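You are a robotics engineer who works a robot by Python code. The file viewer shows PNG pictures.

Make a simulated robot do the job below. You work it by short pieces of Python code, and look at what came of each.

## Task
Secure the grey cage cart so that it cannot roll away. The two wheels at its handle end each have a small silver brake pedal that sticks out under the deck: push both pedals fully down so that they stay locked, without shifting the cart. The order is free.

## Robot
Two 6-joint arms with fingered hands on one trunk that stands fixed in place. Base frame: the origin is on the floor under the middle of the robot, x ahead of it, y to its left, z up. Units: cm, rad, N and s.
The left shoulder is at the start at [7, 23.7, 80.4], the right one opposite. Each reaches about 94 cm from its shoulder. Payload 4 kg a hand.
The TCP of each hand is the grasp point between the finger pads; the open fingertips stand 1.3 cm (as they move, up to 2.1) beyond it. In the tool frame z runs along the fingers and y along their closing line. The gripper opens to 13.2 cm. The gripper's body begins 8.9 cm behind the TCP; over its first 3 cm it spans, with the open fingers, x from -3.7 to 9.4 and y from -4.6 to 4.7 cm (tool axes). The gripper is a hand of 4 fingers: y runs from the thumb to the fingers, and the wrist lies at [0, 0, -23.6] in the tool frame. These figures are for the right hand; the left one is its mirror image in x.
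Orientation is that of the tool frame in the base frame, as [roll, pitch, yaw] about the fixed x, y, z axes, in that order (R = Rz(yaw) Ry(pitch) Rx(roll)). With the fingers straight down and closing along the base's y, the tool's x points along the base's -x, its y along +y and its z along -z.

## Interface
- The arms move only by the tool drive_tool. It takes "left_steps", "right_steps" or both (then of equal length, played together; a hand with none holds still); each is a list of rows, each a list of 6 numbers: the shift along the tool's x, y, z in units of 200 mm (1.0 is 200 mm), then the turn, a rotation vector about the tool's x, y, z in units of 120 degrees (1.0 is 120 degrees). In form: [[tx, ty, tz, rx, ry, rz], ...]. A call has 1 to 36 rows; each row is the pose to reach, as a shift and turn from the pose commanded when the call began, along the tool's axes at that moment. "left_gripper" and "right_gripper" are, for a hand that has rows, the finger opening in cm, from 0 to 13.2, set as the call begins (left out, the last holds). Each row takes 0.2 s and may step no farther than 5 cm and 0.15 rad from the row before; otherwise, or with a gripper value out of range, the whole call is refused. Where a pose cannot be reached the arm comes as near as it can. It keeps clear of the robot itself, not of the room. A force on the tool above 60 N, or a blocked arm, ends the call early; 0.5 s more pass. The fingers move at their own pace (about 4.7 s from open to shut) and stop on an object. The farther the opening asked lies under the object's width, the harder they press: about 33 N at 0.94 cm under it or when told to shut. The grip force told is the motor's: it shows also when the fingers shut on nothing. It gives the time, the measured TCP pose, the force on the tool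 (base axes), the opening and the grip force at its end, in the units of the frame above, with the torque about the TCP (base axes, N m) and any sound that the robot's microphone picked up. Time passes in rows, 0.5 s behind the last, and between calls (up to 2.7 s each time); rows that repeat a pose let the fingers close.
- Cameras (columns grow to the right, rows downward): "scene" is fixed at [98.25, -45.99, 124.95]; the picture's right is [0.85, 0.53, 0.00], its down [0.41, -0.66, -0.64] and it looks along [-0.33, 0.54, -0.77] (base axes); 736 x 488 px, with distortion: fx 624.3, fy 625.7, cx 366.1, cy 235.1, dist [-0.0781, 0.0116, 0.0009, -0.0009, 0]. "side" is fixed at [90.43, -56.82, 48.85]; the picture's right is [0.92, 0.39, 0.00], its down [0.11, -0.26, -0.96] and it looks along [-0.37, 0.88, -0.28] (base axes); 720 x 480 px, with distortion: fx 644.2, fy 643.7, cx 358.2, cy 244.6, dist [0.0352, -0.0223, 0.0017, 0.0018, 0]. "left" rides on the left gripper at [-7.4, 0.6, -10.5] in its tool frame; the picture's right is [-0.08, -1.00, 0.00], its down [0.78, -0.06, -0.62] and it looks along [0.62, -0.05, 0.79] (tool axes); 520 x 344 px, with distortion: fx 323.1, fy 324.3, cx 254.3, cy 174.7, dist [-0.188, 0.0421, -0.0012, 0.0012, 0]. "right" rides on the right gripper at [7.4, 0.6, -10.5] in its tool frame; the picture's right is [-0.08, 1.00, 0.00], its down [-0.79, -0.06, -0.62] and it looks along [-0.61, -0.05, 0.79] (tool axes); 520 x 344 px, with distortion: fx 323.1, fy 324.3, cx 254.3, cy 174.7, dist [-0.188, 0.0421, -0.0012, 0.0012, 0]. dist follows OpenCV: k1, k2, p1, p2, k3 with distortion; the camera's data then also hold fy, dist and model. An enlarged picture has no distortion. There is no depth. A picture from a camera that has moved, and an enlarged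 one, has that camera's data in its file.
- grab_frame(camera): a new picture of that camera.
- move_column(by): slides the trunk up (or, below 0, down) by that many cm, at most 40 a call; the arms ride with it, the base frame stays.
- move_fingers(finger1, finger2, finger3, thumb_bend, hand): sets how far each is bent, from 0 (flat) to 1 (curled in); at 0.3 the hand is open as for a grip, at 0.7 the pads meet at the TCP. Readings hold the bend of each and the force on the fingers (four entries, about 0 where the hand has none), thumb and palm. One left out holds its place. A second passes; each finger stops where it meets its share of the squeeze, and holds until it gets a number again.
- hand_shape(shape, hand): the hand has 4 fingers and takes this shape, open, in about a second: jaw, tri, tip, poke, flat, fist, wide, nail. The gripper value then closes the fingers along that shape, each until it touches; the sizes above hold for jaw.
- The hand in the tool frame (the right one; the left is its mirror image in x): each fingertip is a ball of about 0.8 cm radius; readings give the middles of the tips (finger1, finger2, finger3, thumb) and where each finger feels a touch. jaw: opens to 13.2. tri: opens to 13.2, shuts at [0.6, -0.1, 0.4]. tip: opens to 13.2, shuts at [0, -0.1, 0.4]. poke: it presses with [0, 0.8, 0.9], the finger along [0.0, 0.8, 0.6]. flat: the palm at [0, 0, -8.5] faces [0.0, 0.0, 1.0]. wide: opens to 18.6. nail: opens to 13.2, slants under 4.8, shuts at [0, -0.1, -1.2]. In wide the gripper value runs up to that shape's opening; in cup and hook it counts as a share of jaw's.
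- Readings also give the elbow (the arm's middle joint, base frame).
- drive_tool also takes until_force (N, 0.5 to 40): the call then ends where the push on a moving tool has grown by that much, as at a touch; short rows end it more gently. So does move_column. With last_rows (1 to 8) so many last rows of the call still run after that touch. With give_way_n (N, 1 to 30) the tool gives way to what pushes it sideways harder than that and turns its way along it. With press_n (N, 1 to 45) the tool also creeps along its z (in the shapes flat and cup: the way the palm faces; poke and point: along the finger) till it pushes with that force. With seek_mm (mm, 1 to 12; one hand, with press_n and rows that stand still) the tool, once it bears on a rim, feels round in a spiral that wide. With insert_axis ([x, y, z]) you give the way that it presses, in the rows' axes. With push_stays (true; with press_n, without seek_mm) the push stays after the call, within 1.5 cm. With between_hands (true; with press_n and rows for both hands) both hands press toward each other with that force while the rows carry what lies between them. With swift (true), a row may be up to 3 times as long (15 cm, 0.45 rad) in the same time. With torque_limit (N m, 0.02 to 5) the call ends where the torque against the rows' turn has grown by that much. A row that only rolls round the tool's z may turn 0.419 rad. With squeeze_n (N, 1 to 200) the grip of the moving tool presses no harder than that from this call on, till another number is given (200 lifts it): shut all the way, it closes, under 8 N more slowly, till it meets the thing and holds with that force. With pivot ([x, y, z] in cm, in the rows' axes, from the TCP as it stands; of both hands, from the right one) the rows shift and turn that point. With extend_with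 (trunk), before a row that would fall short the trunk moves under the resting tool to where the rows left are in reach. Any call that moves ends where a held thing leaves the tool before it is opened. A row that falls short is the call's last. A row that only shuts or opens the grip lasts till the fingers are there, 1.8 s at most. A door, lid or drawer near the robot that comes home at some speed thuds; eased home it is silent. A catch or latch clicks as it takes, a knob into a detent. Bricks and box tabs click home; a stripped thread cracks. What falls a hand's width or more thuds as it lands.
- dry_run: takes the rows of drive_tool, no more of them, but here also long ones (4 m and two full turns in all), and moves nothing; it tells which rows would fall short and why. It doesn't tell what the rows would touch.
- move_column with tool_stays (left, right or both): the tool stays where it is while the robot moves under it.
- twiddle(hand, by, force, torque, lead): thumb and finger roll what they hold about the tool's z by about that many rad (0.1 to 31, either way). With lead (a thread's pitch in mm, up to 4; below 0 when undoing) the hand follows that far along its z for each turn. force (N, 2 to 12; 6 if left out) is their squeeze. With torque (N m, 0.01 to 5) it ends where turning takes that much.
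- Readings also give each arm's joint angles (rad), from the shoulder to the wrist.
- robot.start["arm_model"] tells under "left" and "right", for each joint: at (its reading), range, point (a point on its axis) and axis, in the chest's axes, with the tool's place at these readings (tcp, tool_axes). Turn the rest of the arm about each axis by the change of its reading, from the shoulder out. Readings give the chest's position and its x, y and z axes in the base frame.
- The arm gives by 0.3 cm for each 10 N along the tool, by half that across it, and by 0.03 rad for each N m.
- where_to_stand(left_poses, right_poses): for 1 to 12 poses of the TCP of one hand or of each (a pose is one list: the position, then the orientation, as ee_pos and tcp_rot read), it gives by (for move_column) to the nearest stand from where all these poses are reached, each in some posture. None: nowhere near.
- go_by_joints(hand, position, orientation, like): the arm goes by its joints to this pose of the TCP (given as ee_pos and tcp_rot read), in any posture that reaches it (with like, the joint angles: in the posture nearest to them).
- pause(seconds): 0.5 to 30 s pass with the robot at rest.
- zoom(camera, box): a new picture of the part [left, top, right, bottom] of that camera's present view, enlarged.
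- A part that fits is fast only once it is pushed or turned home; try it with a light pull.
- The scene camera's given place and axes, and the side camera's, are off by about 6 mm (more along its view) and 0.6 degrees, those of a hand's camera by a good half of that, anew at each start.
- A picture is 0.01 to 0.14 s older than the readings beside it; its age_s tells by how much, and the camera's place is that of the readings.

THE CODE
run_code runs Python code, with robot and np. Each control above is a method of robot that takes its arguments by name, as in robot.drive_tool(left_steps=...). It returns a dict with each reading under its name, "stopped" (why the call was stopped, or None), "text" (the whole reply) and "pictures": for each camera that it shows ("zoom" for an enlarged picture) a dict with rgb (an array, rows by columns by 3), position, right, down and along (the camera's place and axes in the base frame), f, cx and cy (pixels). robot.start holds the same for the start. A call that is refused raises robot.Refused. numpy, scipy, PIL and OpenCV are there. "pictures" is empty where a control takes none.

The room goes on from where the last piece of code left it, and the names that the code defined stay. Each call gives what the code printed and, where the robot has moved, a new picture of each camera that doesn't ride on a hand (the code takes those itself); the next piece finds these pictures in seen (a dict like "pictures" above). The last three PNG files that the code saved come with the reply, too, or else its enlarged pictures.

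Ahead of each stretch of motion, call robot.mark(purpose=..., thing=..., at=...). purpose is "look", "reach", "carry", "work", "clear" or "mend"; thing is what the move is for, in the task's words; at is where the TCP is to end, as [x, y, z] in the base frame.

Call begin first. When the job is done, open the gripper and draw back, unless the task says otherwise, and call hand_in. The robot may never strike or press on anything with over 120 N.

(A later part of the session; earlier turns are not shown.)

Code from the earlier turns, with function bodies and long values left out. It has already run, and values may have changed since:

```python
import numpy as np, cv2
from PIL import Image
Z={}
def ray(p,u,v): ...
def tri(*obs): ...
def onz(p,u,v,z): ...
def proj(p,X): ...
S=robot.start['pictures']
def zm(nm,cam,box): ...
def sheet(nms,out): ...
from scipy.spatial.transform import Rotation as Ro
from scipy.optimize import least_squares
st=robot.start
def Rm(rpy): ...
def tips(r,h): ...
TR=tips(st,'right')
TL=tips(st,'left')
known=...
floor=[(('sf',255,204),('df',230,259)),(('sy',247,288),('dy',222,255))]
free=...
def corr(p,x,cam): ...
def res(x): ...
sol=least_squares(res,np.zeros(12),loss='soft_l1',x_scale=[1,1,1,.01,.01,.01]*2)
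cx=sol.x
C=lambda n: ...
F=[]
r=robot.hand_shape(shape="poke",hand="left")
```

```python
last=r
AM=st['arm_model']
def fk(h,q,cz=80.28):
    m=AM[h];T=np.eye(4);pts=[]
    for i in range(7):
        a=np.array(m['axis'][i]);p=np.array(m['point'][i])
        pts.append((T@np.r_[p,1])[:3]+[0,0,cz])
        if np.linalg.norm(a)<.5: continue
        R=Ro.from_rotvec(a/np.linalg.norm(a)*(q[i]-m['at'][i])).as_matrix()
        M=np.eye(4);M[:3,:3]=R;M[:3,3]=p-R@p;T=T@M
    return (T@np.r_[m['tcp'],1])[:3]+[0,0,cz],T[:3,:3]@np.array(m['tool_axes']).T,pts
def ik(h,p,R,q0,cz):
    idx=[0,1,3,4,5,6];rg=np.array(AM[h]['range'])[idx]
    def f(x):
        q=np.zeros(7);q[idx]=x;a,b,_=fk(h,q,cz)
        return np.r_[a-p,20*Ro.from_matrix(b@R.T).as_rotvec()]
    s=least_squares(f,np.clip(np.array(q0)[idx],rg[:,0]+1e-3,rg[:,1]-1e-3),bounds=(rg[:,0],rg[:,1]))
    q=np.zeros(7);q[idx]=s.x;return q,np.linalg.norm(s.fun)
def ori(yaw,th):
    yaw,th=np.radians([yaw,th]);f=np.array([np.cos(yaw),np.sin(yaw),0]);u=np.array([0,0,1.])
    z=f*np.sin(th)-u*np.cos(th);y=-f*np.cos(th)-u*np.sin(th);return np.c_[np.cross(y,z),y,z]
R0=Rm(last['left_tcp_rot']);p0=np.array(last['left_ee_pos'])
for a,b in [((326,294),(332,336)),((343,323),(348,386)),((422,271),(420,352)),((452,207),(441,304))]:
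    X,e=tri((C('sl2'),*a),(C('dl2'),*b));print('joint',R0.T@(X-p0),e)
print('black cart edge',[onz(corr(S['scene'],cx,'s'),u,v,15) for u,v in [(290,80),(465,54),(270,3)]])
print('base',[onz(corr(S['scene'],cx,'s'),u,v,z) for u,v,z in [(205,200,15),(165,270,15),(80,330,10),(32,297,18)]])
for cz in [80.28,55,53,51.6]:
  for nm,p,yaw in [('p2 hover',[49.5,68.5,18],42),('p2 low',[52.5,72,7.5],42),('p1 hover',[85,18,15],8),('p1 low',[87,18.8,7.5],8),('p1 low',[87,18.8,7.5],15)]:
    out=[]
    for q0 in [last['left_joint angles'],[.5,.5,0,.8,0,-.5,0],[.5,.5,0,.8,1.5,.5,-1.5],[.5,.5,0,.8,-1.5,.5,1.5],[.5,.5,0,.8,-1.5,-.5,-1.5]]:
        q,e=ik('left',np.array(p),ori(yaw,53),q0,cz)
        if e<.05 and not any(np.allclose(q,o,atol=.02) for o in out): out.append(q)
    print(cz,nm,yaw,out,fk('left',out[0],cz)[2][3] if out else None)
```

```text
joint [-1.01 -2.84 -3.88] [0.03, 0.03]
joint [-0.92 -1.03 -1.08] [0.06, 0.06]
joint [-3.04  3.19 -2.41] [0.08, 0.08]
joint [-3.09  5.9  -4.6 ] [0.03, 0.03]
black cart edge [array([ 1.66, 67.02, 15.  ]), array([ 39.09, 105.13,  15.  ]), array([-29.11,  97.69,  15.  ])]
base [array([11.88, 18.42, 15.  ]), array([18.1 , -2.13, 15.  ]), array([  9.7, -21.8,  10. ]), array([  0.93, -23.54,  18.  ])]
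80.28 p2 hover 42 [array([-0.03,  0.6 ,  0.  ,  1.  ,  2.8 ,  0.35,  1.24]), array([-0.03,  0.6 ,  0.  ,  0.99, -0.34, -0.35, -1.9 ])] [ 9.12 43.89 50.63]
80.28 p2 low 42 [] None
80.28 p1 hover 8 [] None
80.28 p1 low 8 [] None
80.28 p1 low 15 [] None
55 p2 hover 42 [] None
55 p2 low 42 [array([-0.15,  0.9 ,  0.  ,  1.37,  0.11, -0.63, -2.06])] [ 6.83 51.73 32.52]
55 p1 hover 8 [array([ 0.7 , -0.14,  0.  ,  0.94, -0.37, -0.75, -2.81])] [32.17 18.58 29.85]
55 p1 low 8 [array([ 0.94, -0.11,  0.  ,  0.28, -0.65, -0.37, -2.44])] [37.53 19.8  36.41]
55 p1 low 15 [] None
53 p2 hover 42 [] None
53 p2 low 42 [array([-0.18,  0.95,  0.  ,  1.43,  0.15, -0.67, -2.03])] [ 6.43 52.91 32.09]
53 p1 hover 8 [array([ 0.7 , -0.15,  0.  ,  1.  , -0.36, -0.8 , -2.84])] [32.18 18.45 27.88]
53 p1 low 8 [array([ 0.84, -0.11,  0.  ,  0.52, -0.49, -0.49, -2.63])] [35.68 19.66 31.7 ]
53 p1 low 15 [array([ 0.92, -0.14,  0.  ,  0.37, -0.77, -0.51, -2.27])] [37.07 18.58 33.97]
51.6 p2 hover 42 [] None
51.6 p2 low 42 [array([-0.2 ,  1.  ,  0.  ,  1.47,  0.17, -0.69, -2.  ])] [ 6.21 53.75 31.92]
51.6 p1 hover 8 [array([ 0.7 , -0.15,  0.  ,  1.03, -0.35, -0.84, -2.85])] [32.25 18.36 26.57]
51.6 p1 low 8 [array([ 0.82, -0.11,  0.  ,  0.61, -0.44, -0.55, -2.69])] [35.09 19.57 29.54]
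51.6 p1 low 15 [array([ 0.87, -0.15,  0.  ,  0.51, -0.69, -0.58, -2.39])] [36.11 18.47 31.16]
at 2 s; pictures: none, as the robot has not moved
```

```python
nrm=np.array([0.837,0.547,0]);cor=np.array([93.4,12.3,0])
dface=lambda X:-(np.array(X)-cor)@nrm
qg=[0,.6,0,1,2.6,.35,1.24]
for cz in [69,67,65]:
  for yaw in [48,53,58]:
    print(cz,yaw,[ik('left',np.array(p),ori(yaw,52),qg,cz) for p in ([49,68,16],[52,71.2,11],[52.6,72,7])])
for cz in [53,52]:
  for yaw in [12,16,20]:
    print(cz,yaw,[ik('left',np.array(p),ori(yaw,52),qg,cz) for p in ([83,17,16],[86,18.4,11],[87,18.8,7])])
qa=np.array(last['left_joint angles'])
qb,e=ik('left',np.array([48.5,67.5,29.5]),ori(53,52),qg,80.28);print(qb,e)
for s in np.linspace(0,1,11):
    p,R,pts=fk('left',qa+(qb-qa)*s);print(p,round(dface(p),1),'cam',p+R@[-9,0,-10.5],'wrist',pts[5],'elb',pts[3])
```

```text
69 48 [(array([-0.19,  0.71,  0.  ,  1.4 ,  2.86,  0.71,  1.35]), np.float64(1.4525410968021177)), (array([0.04, 0.63, 0.  , 1.02, 2.86, 0.5 , 1.22]), np.float64(0.7165735731483316)), (array([0.18, 0.58, 0.  , 0.75, 2.82, 0.34, 1.18]), np.float64(3.616219260353976e-10))]
69 53 [(array([-0.15,  0.69,  0.  ,  1.39,  2.86,  0.8 ,  1.36]), np.float64(1.1359143165101642)), (array([0.07, 0.61, 0.  , 1.02, 2.86, 0.59, 1.25]), np.float64(0.25637345773446313)), (array([0.21, 0.56, 0.  , 0.74, 2.74, 0.42, 1.29]), np.float64(4.873384118674179e-14))]
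69 58 [(array([-0.11,  0.66,  0.  ,  1.38,  2.86,  0.89,  1.37]), np.float64(0.778513970795439)), (array([0.11, 0.59, 0.  , 1.01, 2.84, 0.67, 1.29]), np.float64(4.810812420023221e-11)), (array([0.24, 0.54, 0.  , 0.72, 2.67, 0.5 , 1.38]), np.float64(9.928962525059514e-14))]
67 48 [(array([-0.22,  0.75,  0.  ,  1.46,  2.86,  0.75,  1.38]), np.float64(1.8912398149166472)), (array([0.  , 0.65, 0.  , 1.11, 2.86, 0.56, 1.24]), np.float64(1.1685257762800987)), (array([0.12, 0.6 , 0.  , 0.87, 2.86, 0.42, 1.18]), np.float64(0.30351747801073625))]
67 53 [(array([-0.17,  0.71,  0.  ,  1.45,  2.86,  0.85,  1.38]), np.float64(1.5964720589697494)), (array([0.04, 0.64, 0.  , 1.1 , 2.86, 0.64, 1.26]), np.float64(0.7278199143767181)), (array([0.15, 0.59, 0.  , 0.87, 2.83, 0.5 , 1.23]), np.float64(4.60247175715115e-14))]
67 58 [(array([-0.12,  0.69,  0.  ,  1.44,  2.86,  0.93,  1.38]), np.float64(1.2462362824687683)), (array([0.07, 0.62, 0.  , 1.09, 2.86, 0.73, 1.29]), np.float64(0.2696786717789232)), (array([0.19, 0.57, 0.  , 0.85, 2.77, 0.57, 1.32]), np.float64(4.857271200093338e-14))]
65 48 [(array([-0.25,  0.78,  0.  ,  1.52,  2.86,  0.79,  1.41]), np.float64(2.3378936997537125)), (array([-0.03,  0.68,  0.  ,  1.18,  2.86,  0.6 ,  1.27]), np.float64(1.6173358544394631)), (array([0.08, 0.63, 0.  , 0.97, 2.86, 0.48, 1.2 ]), np.float64(0.7750197338566321))]
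65 53 [(array([-0.19,  0.74,  0.  ,  1.51,  2.86,  0.89,  1.4 ]), np.float64(2.0656047411631437)), (array([0.01, 0.66, 0.  , 1.18, 2.86, 0.69, 1.28]), np.float64(1.195049734976647)), (array([0.11, 0.61, 0.  , 0.97, 2.86, 0.56, 1.23]), np.float64(0.29409325049410456))]
65 58 [(array([-0.14,  0.71,  0.  ,  1.49,  2.86,  0.98,  1.39]), np.float64(1.7203411094866632)), (array([0.05, 0.64, 0.  , 1.17, 2.86, 0.78, 1.3 ]), np.float64(0.7455856995877197)), (array([0.14, 0.59, 0.  , 0.96, 2.84, 0.64, 1.28]), np.float64(2.723024212015477e-10))]
53 12 [(array([ 0.65, -0.2 ,  0.  ,  1.1 ,  2.68,  0.9 ,  0.38]), np.float64(2.0908571055576735e-11)), (array([ 0.77, -0.15,  0.  ,  0.76,  2.64,  0.69,  0.51]), np.float64(1.4476244588029737e-13)), (array([ 0.91, -0.13,  0.  ,  0.39,  2.48,  0.49,  0.73]), np.float64(1.2377389678241236e-13))]
53 16 [(array([ 0.67, -0.22,  0.  ,  1.07,  2.59,  0.91,  0.48]), np.float64(5.83388758947409e-14)), (array([ 0.8 , -0.16,  0.  ,  0.71,  2.53,  0.71,  0.64]), np.float64(2.5120163688431543e-11)), (array([ 1.01, -0.14,  0.  ,  0.18,  2.25,  0.47,  1.03]), np.float64(0.06362200404842283))]
53 20 [(array([ 0.69, -0.23,  0.  ,  1.03,  2.5 ,  0.93,  0.59]), np.float64(6.178916040493027e-14)), (array([ 0.83, -0.18,  0.  ,  0.65,  2.43,  0.73,  0.78]), np.float64(1.0113727040668112e-13)), (array([ 1.01, -0.16,  0.  ,  0.18,  2.18,  0.52,  1.13]), np.float64(0.5366551937662911))]
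52 12 [(array([ 0.66, -0.2 ,  0.  ,  1.12,  2.69,  0.93,  0.37]), np.float64(2.2095770105726918e-11)), (array([ 0.77, -0.15,  0.  ,  0.8 ,  2.66,  0.72,  0.48]), np.float64(5.903956532166129e-14)), (array([ 0.87, -0.13,  0.  ,  0.48,  2.54,  0.54,  0.66]), np.float64(3.461440574411867e-14))]
52 16 [(array([ 0.67, -0.22,  0.  ,  1.09,  2.6 ,  0.94,  0.47]), np.float64(7.511454200730684e-14)), (array([ 0.79, -0.17,  0.  ,  0.75,  2.55,  0.74,  0.62]), np.float64(1.919397064319523e-12)), (array([ 0.93, -0.15,  0.  ,  0.38,  2.39,  0.55,  0.85]), np.float64(4.511185231950258e-14))]
52 20 [(array([ 0.69, -0.24,  0.  ,  1.05,  2.51,  0.96,  0.57]), np.float64(5.42529781347402e-14)), (array([ 0.82, -0.18,  0.  ,  0.69,  2.45,  0.76,  0.75]), np.float64(5.06121172656167e-14)), (array([ 1.03, -0.16,  0.  ,  0.18,  2.2 ,  0.54,  1.12]), np.float64(0.15098589347409852))]
[-0.2   0.72  0.    1.48  2.86  0.86  1.39] 1.587057458383287
[23.93 74.57 25.43] 24.1 cam [32.93 74.57 35.93] wrist [23.93 74.56 49.07] elb [ 3.66 58.39 71.52]
[30.01 71.95 24.55] 20.4 cam [36.11 73.62 36.86] wrist [24.26 72.74 47.47] elb [ 2.86 57.8  69.72]
[35.76 70.12 25.02] 16.6 cam [38.54 73.24 38.2 ] wrist [24.88 70.76 46.  ] elb [ 2.26 57.08 67.85]
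[40.75 69.14 26.42] 13.0 cam [40.1  73.31 39.59] wrist [25.75 68.64 44.69] elb [ 1.86 56.25 65.94]
[44.71 68.94 28.27] 9.8 cam [40.77 73.61 40.67] wrist [26.87 66.4  43.56] elb [ 1.67 55.29 64.01]
[47.5  69.3  30.07] 7.2 cam [40.66 73.86 41.19] wrist [28.2  64.06 42.67] elb [ 1.69 54.23 62.08]
[49.16 69.9  31.41] 5.5 cam [39.97 73.77 41.  ] wrist [29.72 61.62 42.02] elb [ 1.92 53.05 60.18]
[49.83 70.37 32.01] 4.7 cam [38.93 73.06 40.09] wrist [31.4  59.11 41.64] elb [ 2.35 51.76 58.33]
[49.76 70.3  31.76] 4.8 cam [37.82 71.52 38.62] wrist [33.2  56.55 41.55] elb [ 2.98 50.38 56.55]
[49.24 69.35 30.72] 5.8 cam [36.84 69.   36.83] wrist [35.09 53.95 41.75] elb [ 3.8  48.9  54.86]
[48.52 67.28 29.13] 7.5 cam [36.15 65.51 35.06] wrist [37.03 51.33 42.27] elb [ 4.8  47.33 53.3 ]
at 2 s; pictures: none, as the robot has not moved
```

```python
qg=[0,.6,0,1,-.2,-.5,-2.]
print([ik('left',np.array(p),ori(46,45),qg,66) for p in ([50,69,16],[52,71.2,11],[52.6,72,6.5])])
for yaw,th in [(8,46),(8,48),(12,48),(12,50),(15,50)]:
    print(yaw,th,[ik('left',np.array(p),ori(yaw,th),[.7,-.1,0,.8,-.4,-.6,-2.6],52) for p in ([84,17.5,16],[86,18.4,11],[87,18.8,6.5])])
qb,e=ik('left',np.array([49.5,68.5,30]),ori(46,45),qg,80.28);print(qb,e)
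for s in np.linspace(0,1,11):
    p,R,pts=fk('left',qa+(qb-qa)*s);c=p+R@[-9,0,-10.5];print(p,round(dface(p),1),'cam',c,round(dface(c),1),'wrist',pts[5],'elb',pts[3])
```

```text
[(array([-0.17,  0.88,  0.  ,  1.45,  0.21, -0.8 , -2.08]), np.float64(1.3230299619581295e-12)), (array([ 0.01,  0.74,  0.  ,  1.16,  0.18, -0.65, -2.26]), np.float64(1.4164389179653257e-13)), (array([ 0.13,  0.66,  0.  ,  0.91,  0.14, -0.51, -2.34]), np.float64(4.3723705314837897e-11))]
8 46 [(array([ 0.74, -0.15,  0.  ,  1.04, -0.3 , -1.01, -2.89]), np.float64(6.311613384937577e-10)), (array([ 0.82, -0.12,  0.  ,  0.76, -0.31, -0.81, -2.82]), np.float64(5.232301411115906e-13)), (array([ 0.96, -0.11,  0.  ,  0.37, -0.39, -0.57, -2.7 ]), np.float64(1.2851455992546938e-12))]
8 48 [(array([ 0.72, -0.16,  0.  ,  1.06, -0.32, -0.97, -2.88]), np.float64(4.905073599268647e-10)), (array([ 0.79, -0.12,  0.  ,  0.79, -0.33, -0.78, -2.81]), np.float64(1.4017132838199271e-13)), (array([ 0.91, -0.11,  0.  ,  0.43, -0.41, -0.56, -2.69]), np.float64(7.43229534699903e-14))]
12 48 [(array([ 0.73, -0.18,  0.  ,  1.04, -0.4 , -0.98, -2.78]), np.float64(6.83815430266315e-14)), (array([ 0.81, -0.14,  0.  ,  0.76, -0.43, -0.79, -2.69]), np.float64(6.357383582068605e-14)), (array([ 0.96, -0.12,  0.  ,  0.35, -0.55, -0.55, -2.5 ]), np.float64(5.162435760125687e-12))]
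12 50 [(array([ 0.71, -0.18,  0.  ,  1.05, -0.42, -0.94, -2.78]), np.float64(5.3498944812210267e-14)), (array([ 0.79, -0.15,  0.  ,  0.78, -0.45, -0.76, -2.68]), np.float64(4.917039657967656e-14)), (array([ 0.92, -0.13,  0.  ,  0.4 , -0.58, -0.54, -2.48]), np.float64(6.670355639782748e-14))]
15 50 [(array([ 0.72, -0.19,  0.  ,  1.03, -0.49, -0.95, -2.7 ]), np.float64(9.718912080855601e-12)), (array([ 0.81, -0.16,  0.  ,  0.75, -0.53, -0.77, -2.58]), np.float64(2.9284627575263665e-11)), (array([ 0.97, -0.14,  0.  ,  0.3 , -0.71, -0.53, -2.32]), np.float64(7.740830247342739e-13))]
[-0.19  0.88  0.    1.47  0.2  -0.8  -2.05] 1.9683037959579332e-12
[23.93 74.57 25.43] 24.1 cam [32.93 74.57 35.93] 16.5 wrist [23.93 74.56 49.07] elb [ 3.66 58.39 71.52]
[24.92 74.14 24.5 ] 23.5 cam [33.12 70.14 34.89] 18.8 wrist [24.72 73.04 48.11] elb [ 3.19 57.97 70.15]
[26.35 73.71 23.74] 22.5 cam [32.33 66.25 33.74] 21.6 wrist [25.69 71.43 47.26] elb [ 2.87 57.48 68.74]
[28.2  73.27 23.22] 21.2 cam [30.88 63.39 32.52] 24.4 wrist [26.82 69.74 46.55] elb [ 2.7  56.93 67.28]
[30.45 72.81 22.97] 19.6 cam [29.26 61.86 31.33] 26.6 wrist [28.11 67.99 46.  ] elb [ 2.67 56.31 65.81]
[33.07 72.31 23.06] 17.7 cam [28.02 61.72 30.39] 27.7 wrist [29.54 66.17 45.61] elb [ 2.8  55.62 64.33]
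[35.99 71.74 23.52] 15.5 cam [27.63 62.79 29.94] 27.4 wrist [31.07 64.3  45.42] elb [ 3.08 54.88 62.85]
[39.18 71.09 24.41] 13.2 cam [28.41 64.65 30.24] 25.8 wrist [32.7  62.39 45.42] elb [ 3.52 54.08 61.4 ]
[42.54 70.34 25.77] 10.8 cam [30.49 66.76 31.54] 22.9 wrist [34.4  60.44 45.64] elb [ 4.1  53.21 59.99]
[46.01 69.48 27.63] 8.4 cam [33.75 68.53 33.95] 19.2 wrist [36.14 58.47 46.07] elb [ 4.83 52.29 58.63]
[49.5 68.5 30. ] 6.0 cam [37.87 69.41 37.42] 15.2 wrist [37.9  56.48 46.72] elb [ 5.69 51.32 57.33]
at 2 s; pictures: none, as the robot has not moved
```

```python
def brief(r):
    for k in ['t','stopped','left_ee_pos','left_tcp_rot','left_contact_force','left_moment','left_finger forces','left_fingertips','left_joint angles','left_elbow','right_ee_pos','chest position','trunk travel left (down, up)']: print(k,r.get(k))
rpy=lambda R:[float(a) for a in Ro.from_matrix(R).as_euler('xyz')]
robot.mark(purpose="reach",thing="left brake pedal of the grey cage cart",at=[49.5,68.5,16])
r=robot.go_by_joints(hand='left',position=[49.5,68.5,30],orientation=rpy(ori(46,45)),like=[float(a) for a in qb]);brief(r);last=r
if r['stopped'] is None and np.linalg.norm(np.array(r['left_ee_pos'])-[49.5,68.5,30])<1:
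    r=robot.move_column(by=-14);brief(r);last=r
zm('s3','scene',[400,90,500,180]);zm('d3','side',[380,185,490,290])
Z['h3']=robot.grab_frame(camera='left')['pictures']['left']
zm('hz3','left',[130,20,370,180])
sheet(['s3','d3','h3','hz3'],'A.png')
```

```text
t 6.6
stopped None
left_ee_pos [49.63, 68.5, 29.98]
left_tcp_rot [-2.355, -0.001, -0.771]
left_contact_force [0.8, -0.3, -0.8]
left_moment [-0.01, -0.01, -0.01]
left_finger forces [0.0, 0.0, 0.1, 0.0, 0.1, 0.0]
left_fingertips [[-2.31, 1.09, -3.25], [0.02, 1.11, -3.29], [2.3, 1.03, -3.29], [0.04, -0.02, 0.38]]
left_joint angles [-0.194, 0.88, 0.0, 1.464, 0.192, -0.796, -2.056]
left_elbow [5.61, 51.42, 57.3]
right_ee_pos [57.84, -23.73, 29.74]
chest position [-0.0, 0.03, 80.27]
trunk travel left (down, up) [-28.7, 65.3]
t 8.8
stopped None
left_ee_pos [49.61, 68.46, 15.87]
left_tcp_rot [-2.355, -0.001, -0.771]
left_contact_force [-0.2, 0.2, 0.3]
left_moment [-0.03, 0.01, 0.02]
left_finger forces [0.0, 0.0, 0.1, 0.1, 0.0, 0.0]
left_fingertips [[-2.31, 1.09, -3.25], [0.02, 1.11, -3.29], [2.3, 1.03, -3.29], [0.04, -0.02, 0.38]]
left_joint angles [-0.195, 0.883, 0.0, 1.464, 0.194, -0.796, -2.053]
left_elbow [5.41, 51.22, 43.46]
right_ee_pos [57.79, -23.7, 15.92]
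chest position [-0.01, -0.04, 66.47]
trunk travel left (down, up) [-14.7, 79.3]
at 9 s; pictures: scene, side, d3.png, hz3.png, A.png
```

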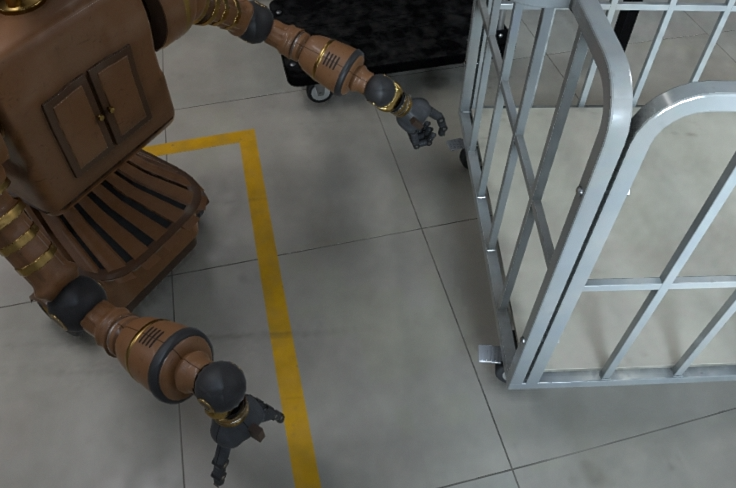

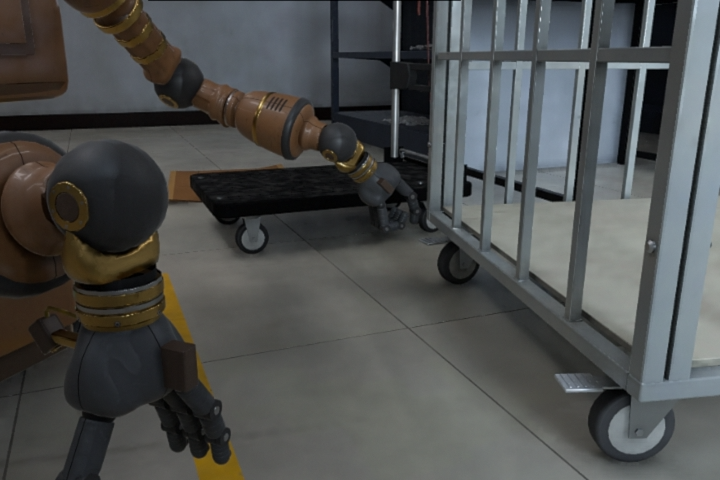

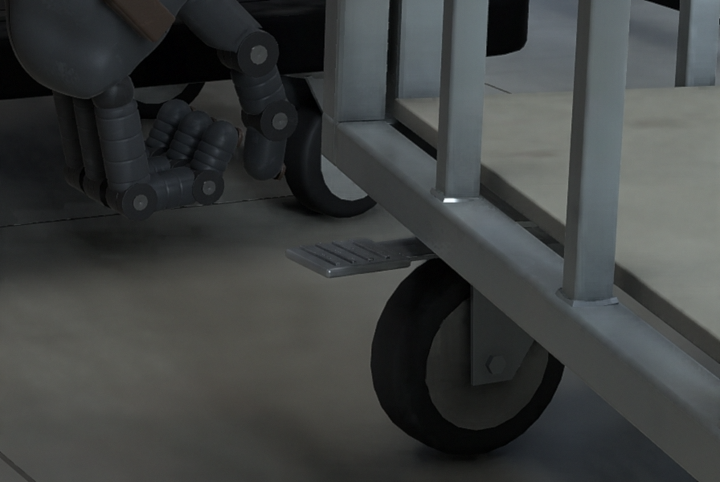

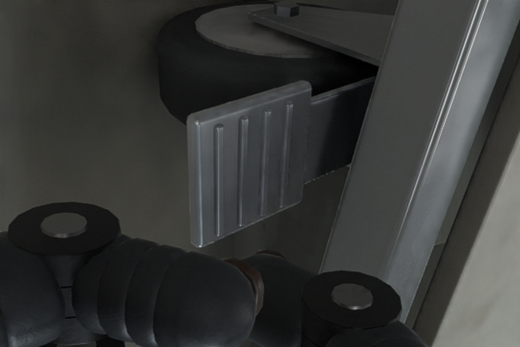

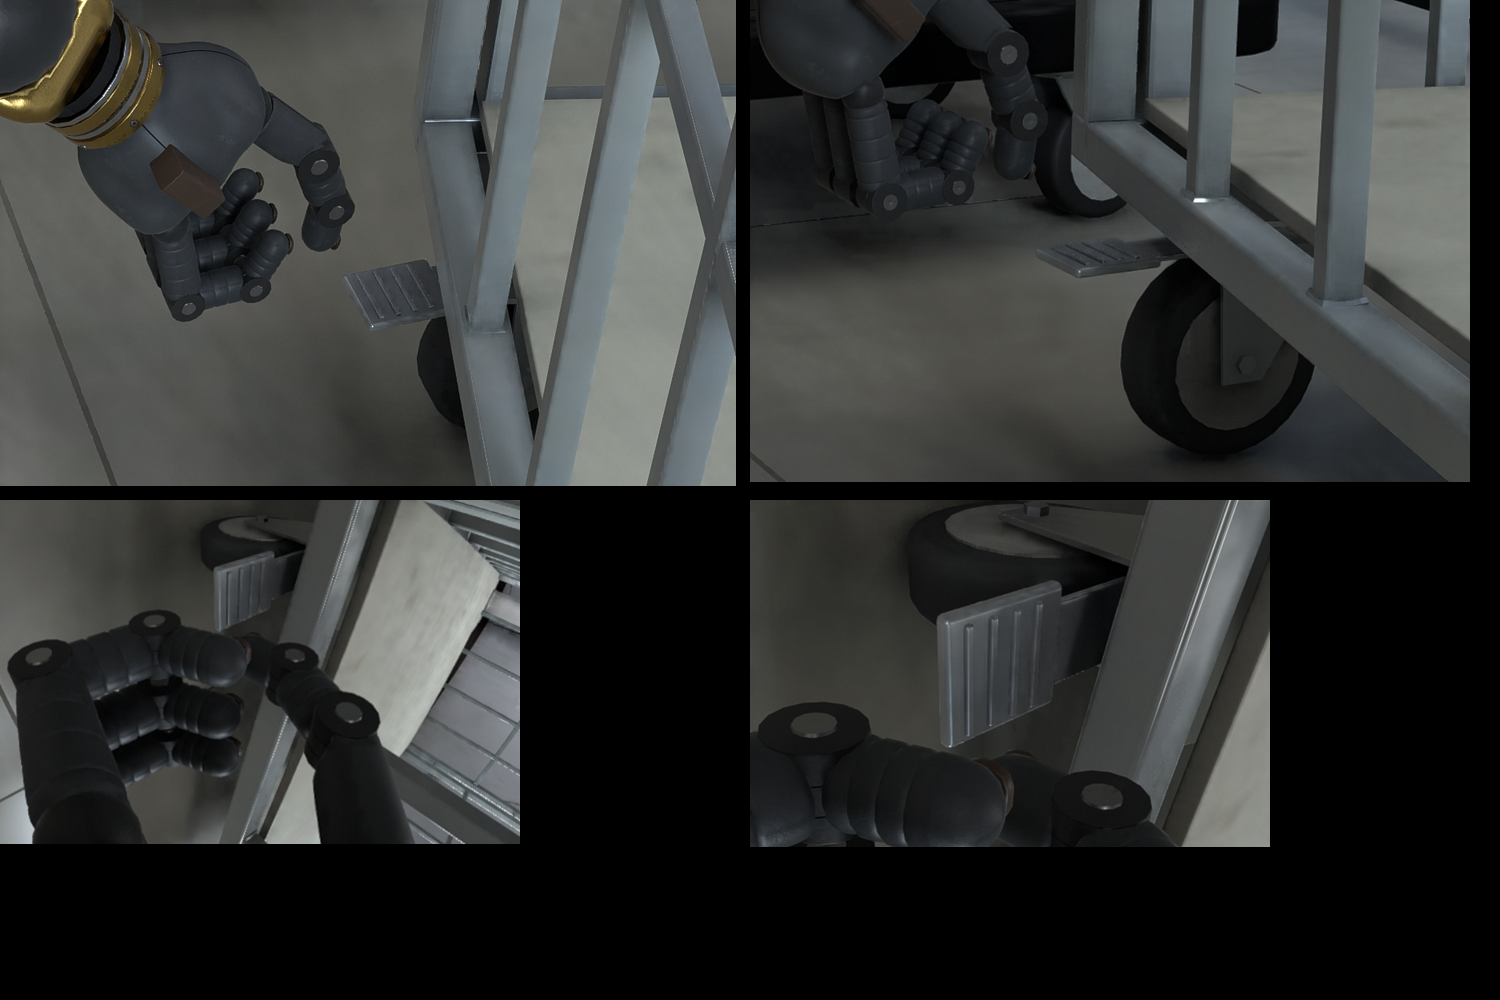

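```python
T=tips(last,'left');print('thumb',T[3])
print('thumb seen',tri((C('s3'),320,233),(C('d3'),262,162)))
print('j3',tri((C('s3'),336,212),(C('d3'),279,121)),'j2',tri((C('s3'),319,167),(C('d3'),258,54)))
print('fj3',tri((C('s3'),256,290),(C('d3'),208,187)),'fj2',tri((C('s3'),187,308),(C('d3'),140,202)))
H=Z['hz3']
for uv in [(192,119),(198,246),(308,82),(302,202)]: print(onz(H,*uv,10.6))
print([proj(H,F[i]) for i in (4,5,6)])
print('frame lower edge',[ (onz(H,*uv,12.8),dface(onz(H,*uv,12.8))) for uv in [(397,0),(320,270)]])
print('frame upper edge',[ (onz(H,*uv,15.2),dface(onz(H,*uv,15.2))) for uv in [(484,0),(388,280)]])
# wheel axles
ax2=tri((C('d2'),448,299),(H,286,8));print('axle approx',ax2)
print('ground contact',onz(C('d2'),410,410,0),onz(C('d1'),430,438,0))
for n,uv in [('d2',(448,299)),('d1',(456,328))]:
    print(n,[onz(C(n),*uv,z) for z in (4.8,5,5.2)])
# hinge-ish things behind the frame
print([onz(C('d3'),*uv,10.5) for uv in [(528,222),(558,243)]])
zm('a','side',[435,215,495,265]);zm('b','scene',[450,125,490,165]);zm('c','scene',[490,325,540,375]);zm('e','left',[190,0,330,90])
sheet(['a','b','c','e'],'A.png')
```

```text
thumb [49.84 68.64 15.62]
thumb seen (array([49.55, 68.87, 15.56]), [0.02, 0.02])
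j3 (array([50.46, 68.39, 17.67]), [0.02, 0.02]) j2 (array([49.72, 67.36, 20.91]), [0.02, 0.02])
fj3 (array([48.79, 63.59, 15.56]), [0.01, 0.01]) fj2 (array([46.48, 61.04, 15.27]), [0.06, 0.06])
[49.96 71.47 10.6 ]
[52.77 69.07 10.6 ]
[52.76 74.65 10.6 ]
[55.75 72.24 10.6 ]
[array([196.42, 110.26]), array([200.7, 239.2]), array([319.14,  74.66])]
frame lower edge [(array([51.27, 76.69, 12.8 ]), np.float64(0.03799008321393413)), (array([55.41, 70.57, 12.8 ]), np.float64(-0.07505322287733968))]
frame upper edge [(array([50.79, 76.88, 15.2 ]), np.float64(0.3369646742251837)), (array([54.68, 71.15, 15.2 ]), np.float64(0.21448118360848625))]
axle approx (array([58.06, 79.72,  3.28]), [0.41, 0.41])
ground contact [57.7  77.14  0.  ] [94.11 21.84  0.  ]
d2 [array([59.15, 76.17,  4.8 ]), array([59.29, 75.56,  5.  ]), array([59.43, 74.96,  5.2 ])]
d1 [array([94.33, 20.41,  4.8 ]), array([94.31, 20.06,  5.  ]), array([94.29, 19.71,  5.2 ])]
[array([59.11, 81.72, 10.5 ]), array([61.31, 78.54, 10.5 ])]
at 9 s; pictures: c.png, e.png, A.png
```

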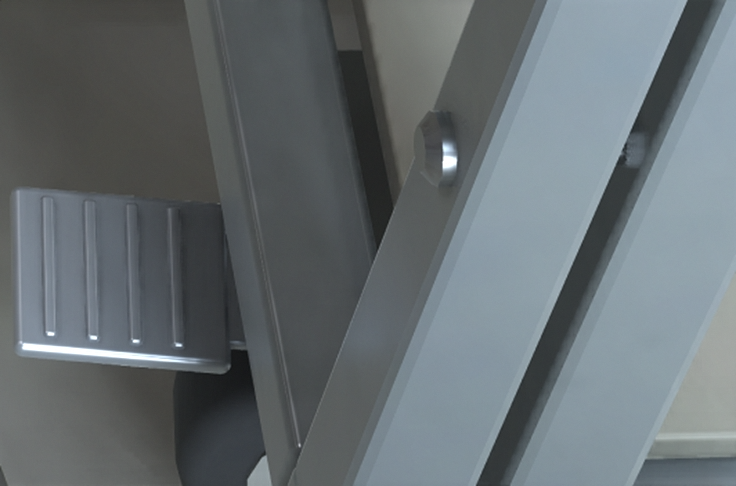

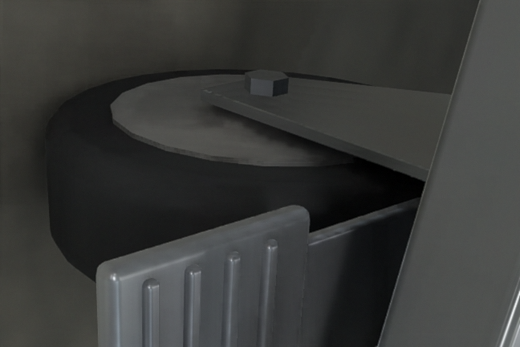

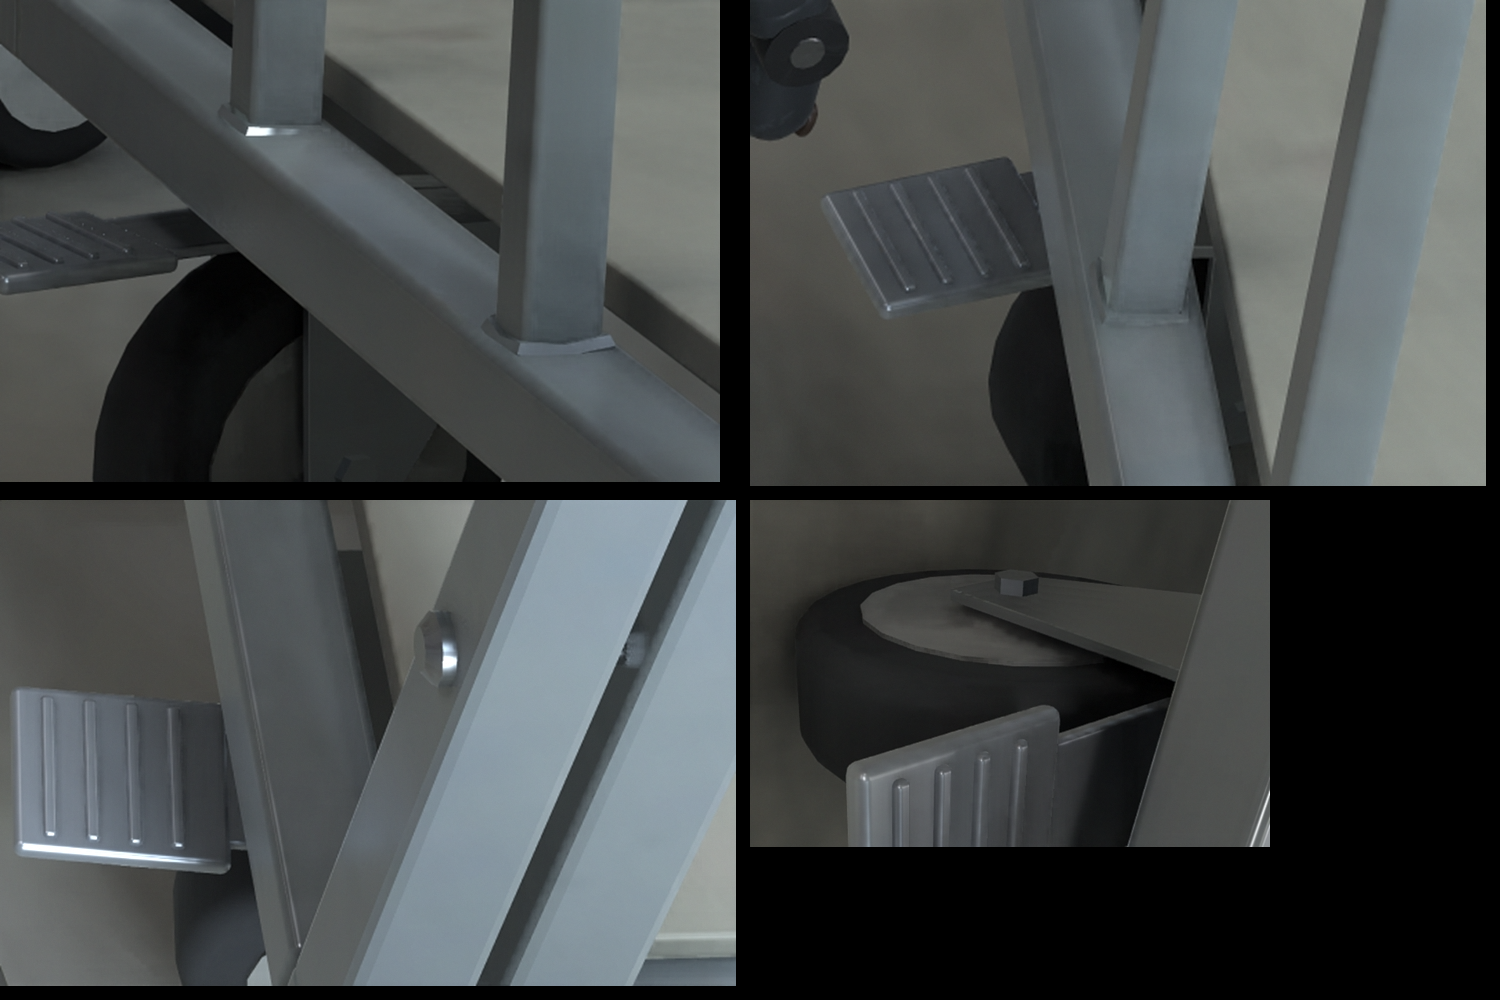

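```python
cmd={'left':(np.array(last['left_ee_pos']),Rm(last['left_tcp_rot']))}
def rows(poses,r,h='left'):
    p0=np.array(r[h+'_ee_pos']);R0=Rm(r[h+'_tcp_rot'])
    return [[float(a) for a in np.r_[R0.T@(p-p0)/20,Ro.from_matrix(R0.T@R).as_rotvec()/np.radians(120)]] for p,R in poses]
up=np.array([0,0,1.])
d2=np.array([0.667,0.745,0]);tip2=np.array([51.45,70.25,10.62])
Rp=Rm(last['left_tcp_rot']);off=Rp@np.array(last['left_fingertips'][3])
touch2=tip2+1.3*d2+0.85*up-off
pa=np.array(last['left_ee_pos']);pb=touch2+0.7*up;pc=pb+3*up
path=[((1-s)**2*pa+2*s*(1-s)*pc+s*s*pb,Rp) for s in (0.15,0.4,0.65,0.85,1)]
robot.mark(purpose="reach",thing="left brake pedal of the grey cage cart",at=pb.round(1).tolist())
r=robot.drive_tool(left_steps=rows(path,last));brief(r);last=r
if r['stopped'] is None and np.linalg.norm(r['left_contact_force'])<3:
    arc=lambda t,d,x:t-x*up+d*(max(x-0.4,0)**2/18)
    path=[(arc(touch2,d2,x),Rp) for x in np.arange(-0.45,4.8,0.2)]
    robot.mark(purpose="work",thing="left brake pedal of the grey cage cart",at=arc(touch2,d2,3.5).round(1).tolist())
    r=robot.drive_tool(left_steps=rows(path,last),until_force=32);print(r['text']);last=r
zm('s4','scene',[400,90,500,180]);zm('d4','side',[380,185,490,290])
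Z['h4']=robot.grab_frame(camera='left')['pictures']['left']
zm('d4b','side',[405,215,495,295])
sheet(['s4','d4','h4','d4b'],'A.png')
```

```text
t 10.3
stopped None
left_ee_pos [52.1, 71.06, 12.46]
left_tcp_rot [-2.355, -0.001, -0.771]
left_contact_force [-0.6, 0.9, 0.3]
left_moment [0.0, 0.03, -0.02]
left_finger forces [0.0, 0.0, 0.0, 0.0, 0.0, 0.1]
left_fingertips [[-2.31, 1.09, -3.25], [0.02, 1.11, -3.29], [2.3, 1.03, -3.29], [0.04, -0.02, 0.38]]
left_joint angles [-0.016, 0.77, 0.0, 1.204, 0.192, -0.679, -2.241]
left_elbow [9.55, 48.71, 40.82]
right_ee_pos [57.77, -23.7, 15.87]
chest position [-0.01, -0.05, 66.47]
trunk travel left (down, up) [-14.7, 79.3]
t: 16.1
left_ee_pos: [52.41, 71.63, 9.01]
left_tcp_rot: [-2.349, 0.011, -0.773]
left_contact_force: [-7.5, -5.7, 11.3]
left_moment: [-0.01, 0.06, 0.03]
left_opening: 0.0
left_finger_force: 0.1
left_shape: poke
left_bend: [0.81, 0.8, 0.81, 0.34]
left_finger forces: [0.0, 0.0, 0.0, 0.0, 13.9, 0.1]
left_fingertips: [[-2.31, 1.09, -3.25], [0.02, 1.11, -3.29], [2.3, 1.03, -3.29], [0.08, 0.3, 0.33]]
left_touch: [-, -, -, [-0.2, 0.6, 1.34]]
left_joint angles: [0.07, 0.693, 0.0, 1.035, 0.133, -0.581, -2.299]
left_elbow: [12.13, 46.32, 38.76]
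right_ee_pos: [57.78, -23.71, 15.89]
right_tcp_rot: [-3.142, 0.0, -3.141]
right_contact_force: [0.0, -0.4, 0.5]
right_moment: [-0.01, -0.01, 0.04]
right_opening: 13.19
right_finger_force: 0.0
right_shape: jaw
right_bend: [0.3, 0.3, 0.3, 0.3]
right_finger forces: [0.1, 0.1, 0.0, 0.0, 0.0, 0.0]
right_fingertips: [[2.32, 7.43, 0.49], [0.01, 7.4, 0.54], [-2.3, 7.37, 0.52], [-0.02, -7.46, 0.37]]
right_joint angles: [0.401, 0.0, 0.0, 1.403, 0.0, -1.805, -1.571]
right_elbow: [23.89, -23.83, 34.45]
left joints allow a turn about the tool's z of: [0.698, -5.236]
trunk travel left (down, up): [-14.7, 79.3]
chest position: [0.06, 0.02, 66.36]
chest axes: [[1.0, -0.0001, 0.0006], [0.0001, 1.0, 0.0011], [-0.0006, -0.0011, 1.0]]
heard: click
stopped in row 27 (left hand): the force on the tool changed by as much as was asked; the commanded pose now lies on the row's line, as far along as the tool got
at 16 s; pictures: scene, side, d4.png, d4b.png, A.png
```

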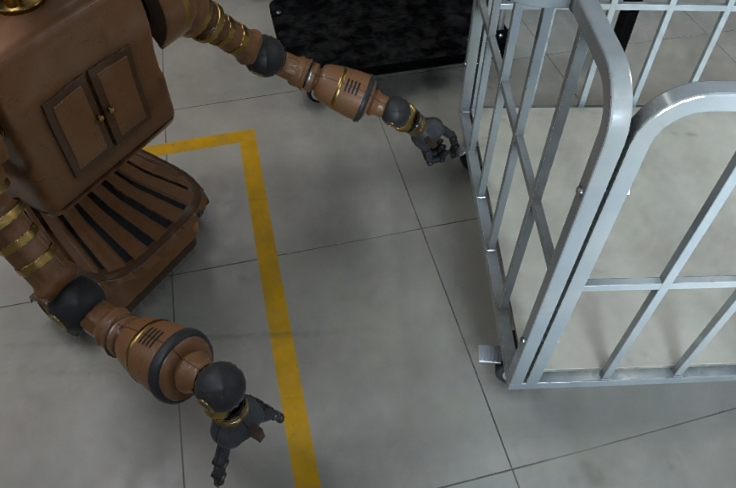

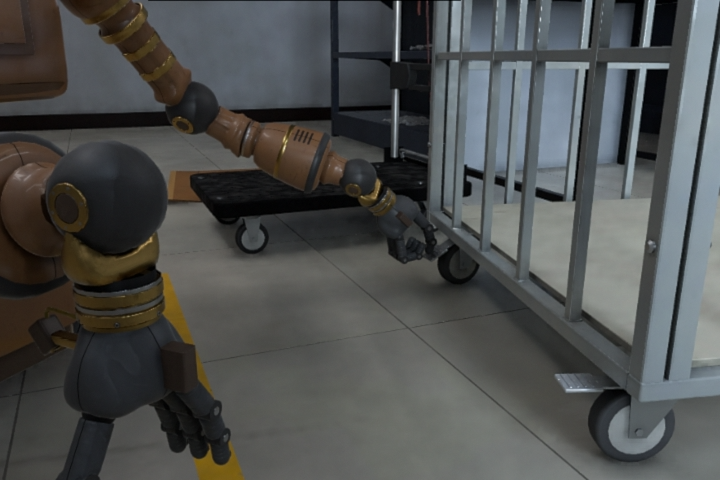

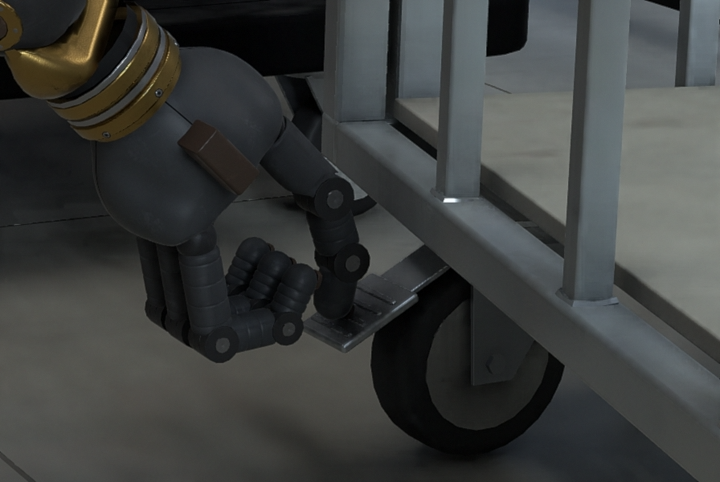

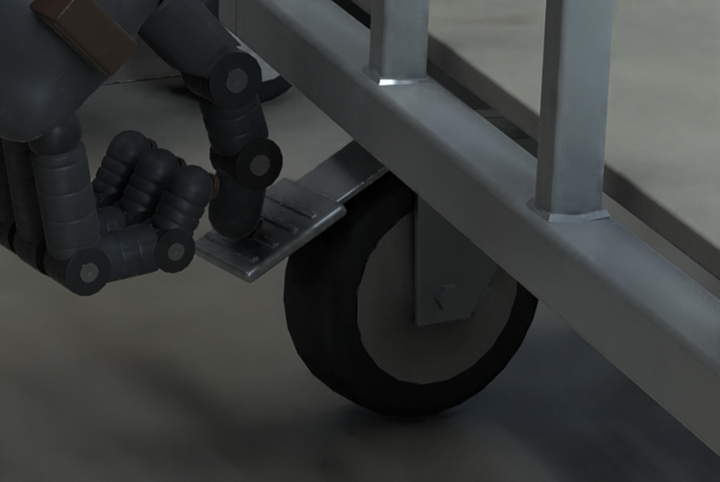

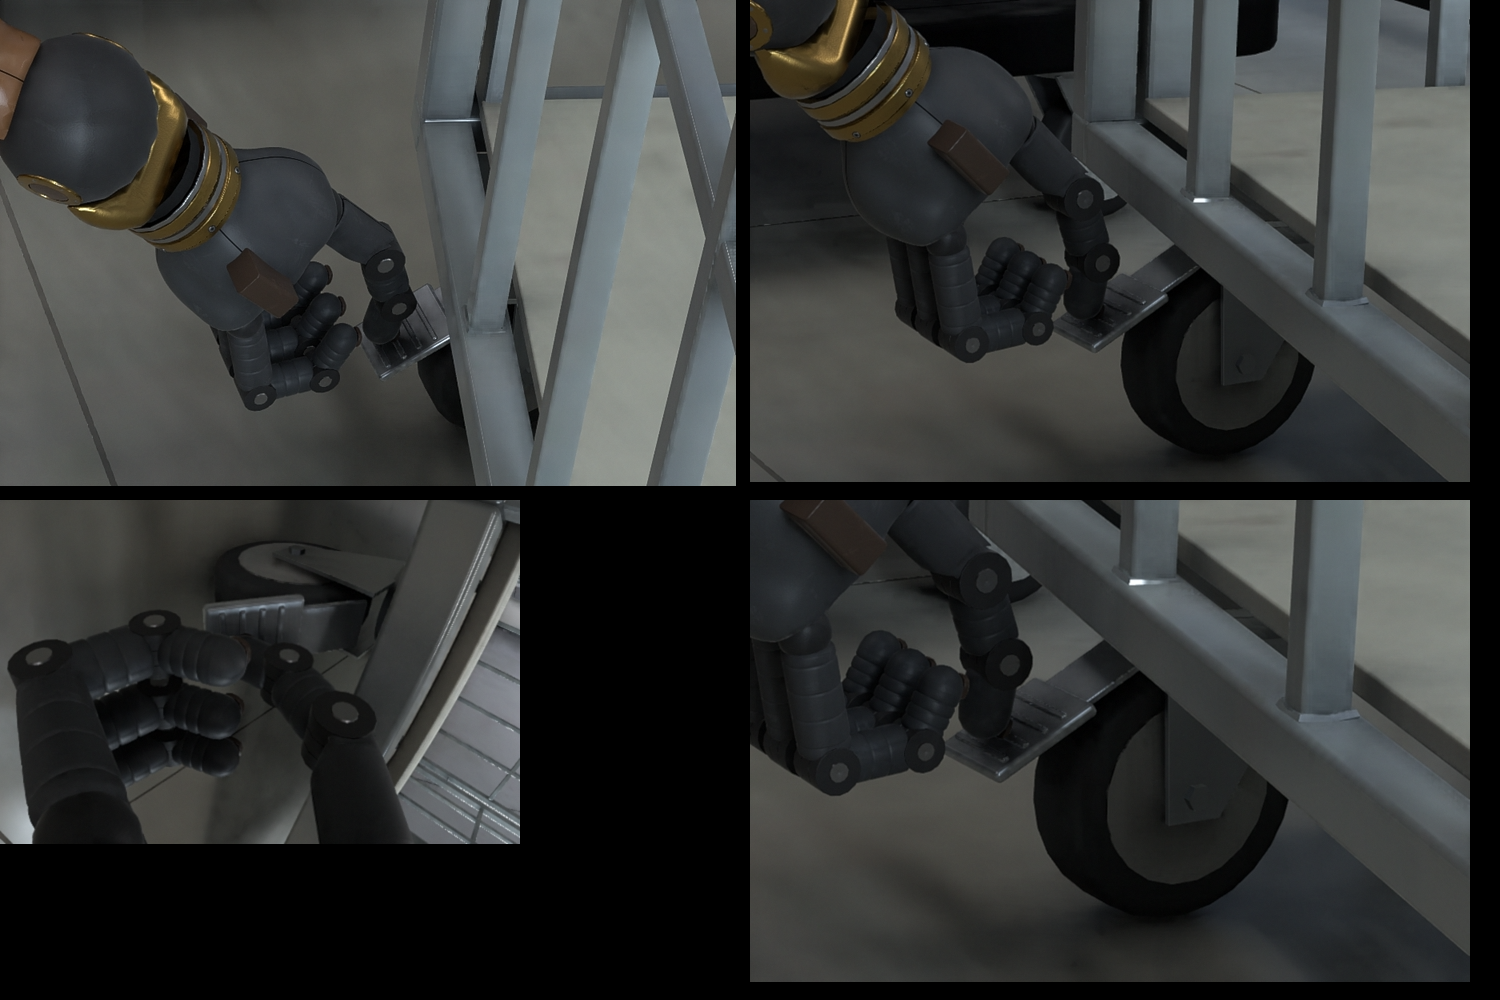

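```python
pa=np.array(last['left_ee_pos']);pb=pa-4.5*d2+6*up;pc=pa-1.2*d2+3*up
path=[((1-s)**2*pa+2*s*(1-s)*pc+s*s*pb,Rp) for s in (0.12,0.35,0.62,0.85,1)]
robot.mark(purpose="clear",thing="left brake pedal of the grey cage cart",at=pb.round(1).tolist())
r=robot.drive_tool(left_steps=rows(path,last));brief(r);last=r;print([l for l in r['text'].split('\n') if 'heard' in l])
zm('s5','scene',[425,115,495,185]);zm('d5','side',[405,215,495,295])
sheet(['s5','d5','s2','d2'],'A.png')
# plan the transfer
cz=last['chest position'][2]
pa=np.array(last['left_ee_pos']);pb=np.array([83.0,17.3,29.5]);pc=(pa+pb)/2-3*nrm
N=22;ss=[(lambda t:0.35*t+0.65*t*t*(3-2*t))(i/N) for i in range(1,N+1)]
pathL=[((1-s)**2*pa+2*s*(1-s)*pc+s*s*pb,ori(46+(12-46)*s,45+3*s)) for s in ss]
q=np.array(last['left_joint angles'])
for p,R in pathL[1::2]:
    q,e=ik('left',p,R,q,cz);print(p,q,round(e,2),'face',round(dface(p),1),round(dface(p+R@[-9.4,-1,-10]),1),fk('left',q,cz)[2][3])
qr=np.array(last['right_joint angles'])
pathR=[fk('right',qr+np.array([.27,0,0,0,0,0,0])*s,cz)[:2] for s in ss];print(pathR[-1][0])
print(robot.dry_run(left_steps=rows(pathL,last),right_steps=rows(pathR,last,'right'))['text'])
```

```text
t 17.6
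stopped None
left_ee_pos [49.55, 68.29, 14.32]
left_tcp_rot [-2.354, -0.006, -0.773]
left_contact_force [0.6, -0.8, 0.2]
left_moment [0.02, -0.01, 0.0]
left_finger forces [0.0, 0.0, 0.1, 0.0, 0.0, 0.0]
left_fingertips [[-2.31, 1.09, -3.25], [0.02, 1.11, -3.29], [2.3, 1.03, -3.29], [0.0, 0.09, 0.46]]
left_joint angles [-0.178, 0.841, 0.0, 1.428, 0.164, -0.766, -2.068]
left_elbow [5.43, 50.51, 42.55]
right_ee_pos [57.76, -23.7, 15.87]
chest position [-0.02, -0.1, 66.29]
trunk travel left (down, up) [-14.7, 79.3]
[]
[50.9  65.75 15.03] [-0.15  0.8   0.    1.47  0.14 -0.82 -2.1 ] 0.0 face 6.3 14.4 [ 6.3  49.43 41.21]
[53.04 61.81 16.15] [-0.12  0.74  0.    1.54  0.1  -0.89 -2.16] 0.0 face 6.7 14.5 [ 7.05 47.83 39.66]
[55.87 56.82 17.57] [-0.05  0.64  0.    1.61  0.05 -0.97 -2.25] 0.0 face 7.1 14.4 [ 8.58 45.1  37.47]
[59.24 51.12 19.22] [ 0.03  0.51  0.    1.65 -0.02 -1.04 -2.37] 0.0 face 7.4 14.1 [11.05 41.1  35.11]
[63.03 45.05 21.  ] [ 0.13  0.35  0.    1.65 -0.1  -1.09 -2.5 ] 0.0 face 7.5 13.7 [14.32 36.11 33.37]
[67.05 38.92 22.82] [ 0.23  0.2   0.    1.61 -0.18 -1.12 -2.62] 0.0 face 7.5 13.0 [18.   30.81 32.82]
[71.11 33.03 24.6 ] [ 0.33  0.07  0.    1.54 -0.26 -1.11 -2.72] 0.0 face 7.3 12.2 [21.66 26.01 33.55]
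[74.99 27.67 26.25] [ 0.44 -0.04  0.    1.43 -0.32 -1.09 -2.77] 0.0 face 7.0 11.2 [25.02 22.24 35.22]
[78.45 23.09 27.67] [ 0.54 -0.11  0.    1.3  -0.36 -1.05 -2.79] 0.0 face 6.6 10.3 [27.97 19.61 37.38]
[81.2  19.55 28.79] [ 0.63 -0.16  0.    1.18 -0.39 -1.01 -2.8 ] 0.0 face 6.2 9.4 [30.36 17.97 39.56]
[83.  17.3 29.5] [ 0.69 -0.18  0.    1.08 -0.41 -0.98 -2.79] 0.0 face 6.0 8.9 [31.95 17.11 41.25]
[ 69.44 -23.68  31.15]
every row is in reach
left fingertips at the last pose, as now bent (base frame): [[79.4, 19.0, 31.1], [79.9, 16.7, 31.1], [80.4, 14.5, 31.1], [83.3, 17.5, 29.4]]
right fingertips at the last pose, as now bent (base frame): [[67.5, -16.3, 30.0], [69.7, -16.3, 30.6], [71.9, -16.3, 31.2], [69.6, -31.2, 30.7]]
at 18 s; pictures: scene, side, s5.png, d5.png, A.png
```

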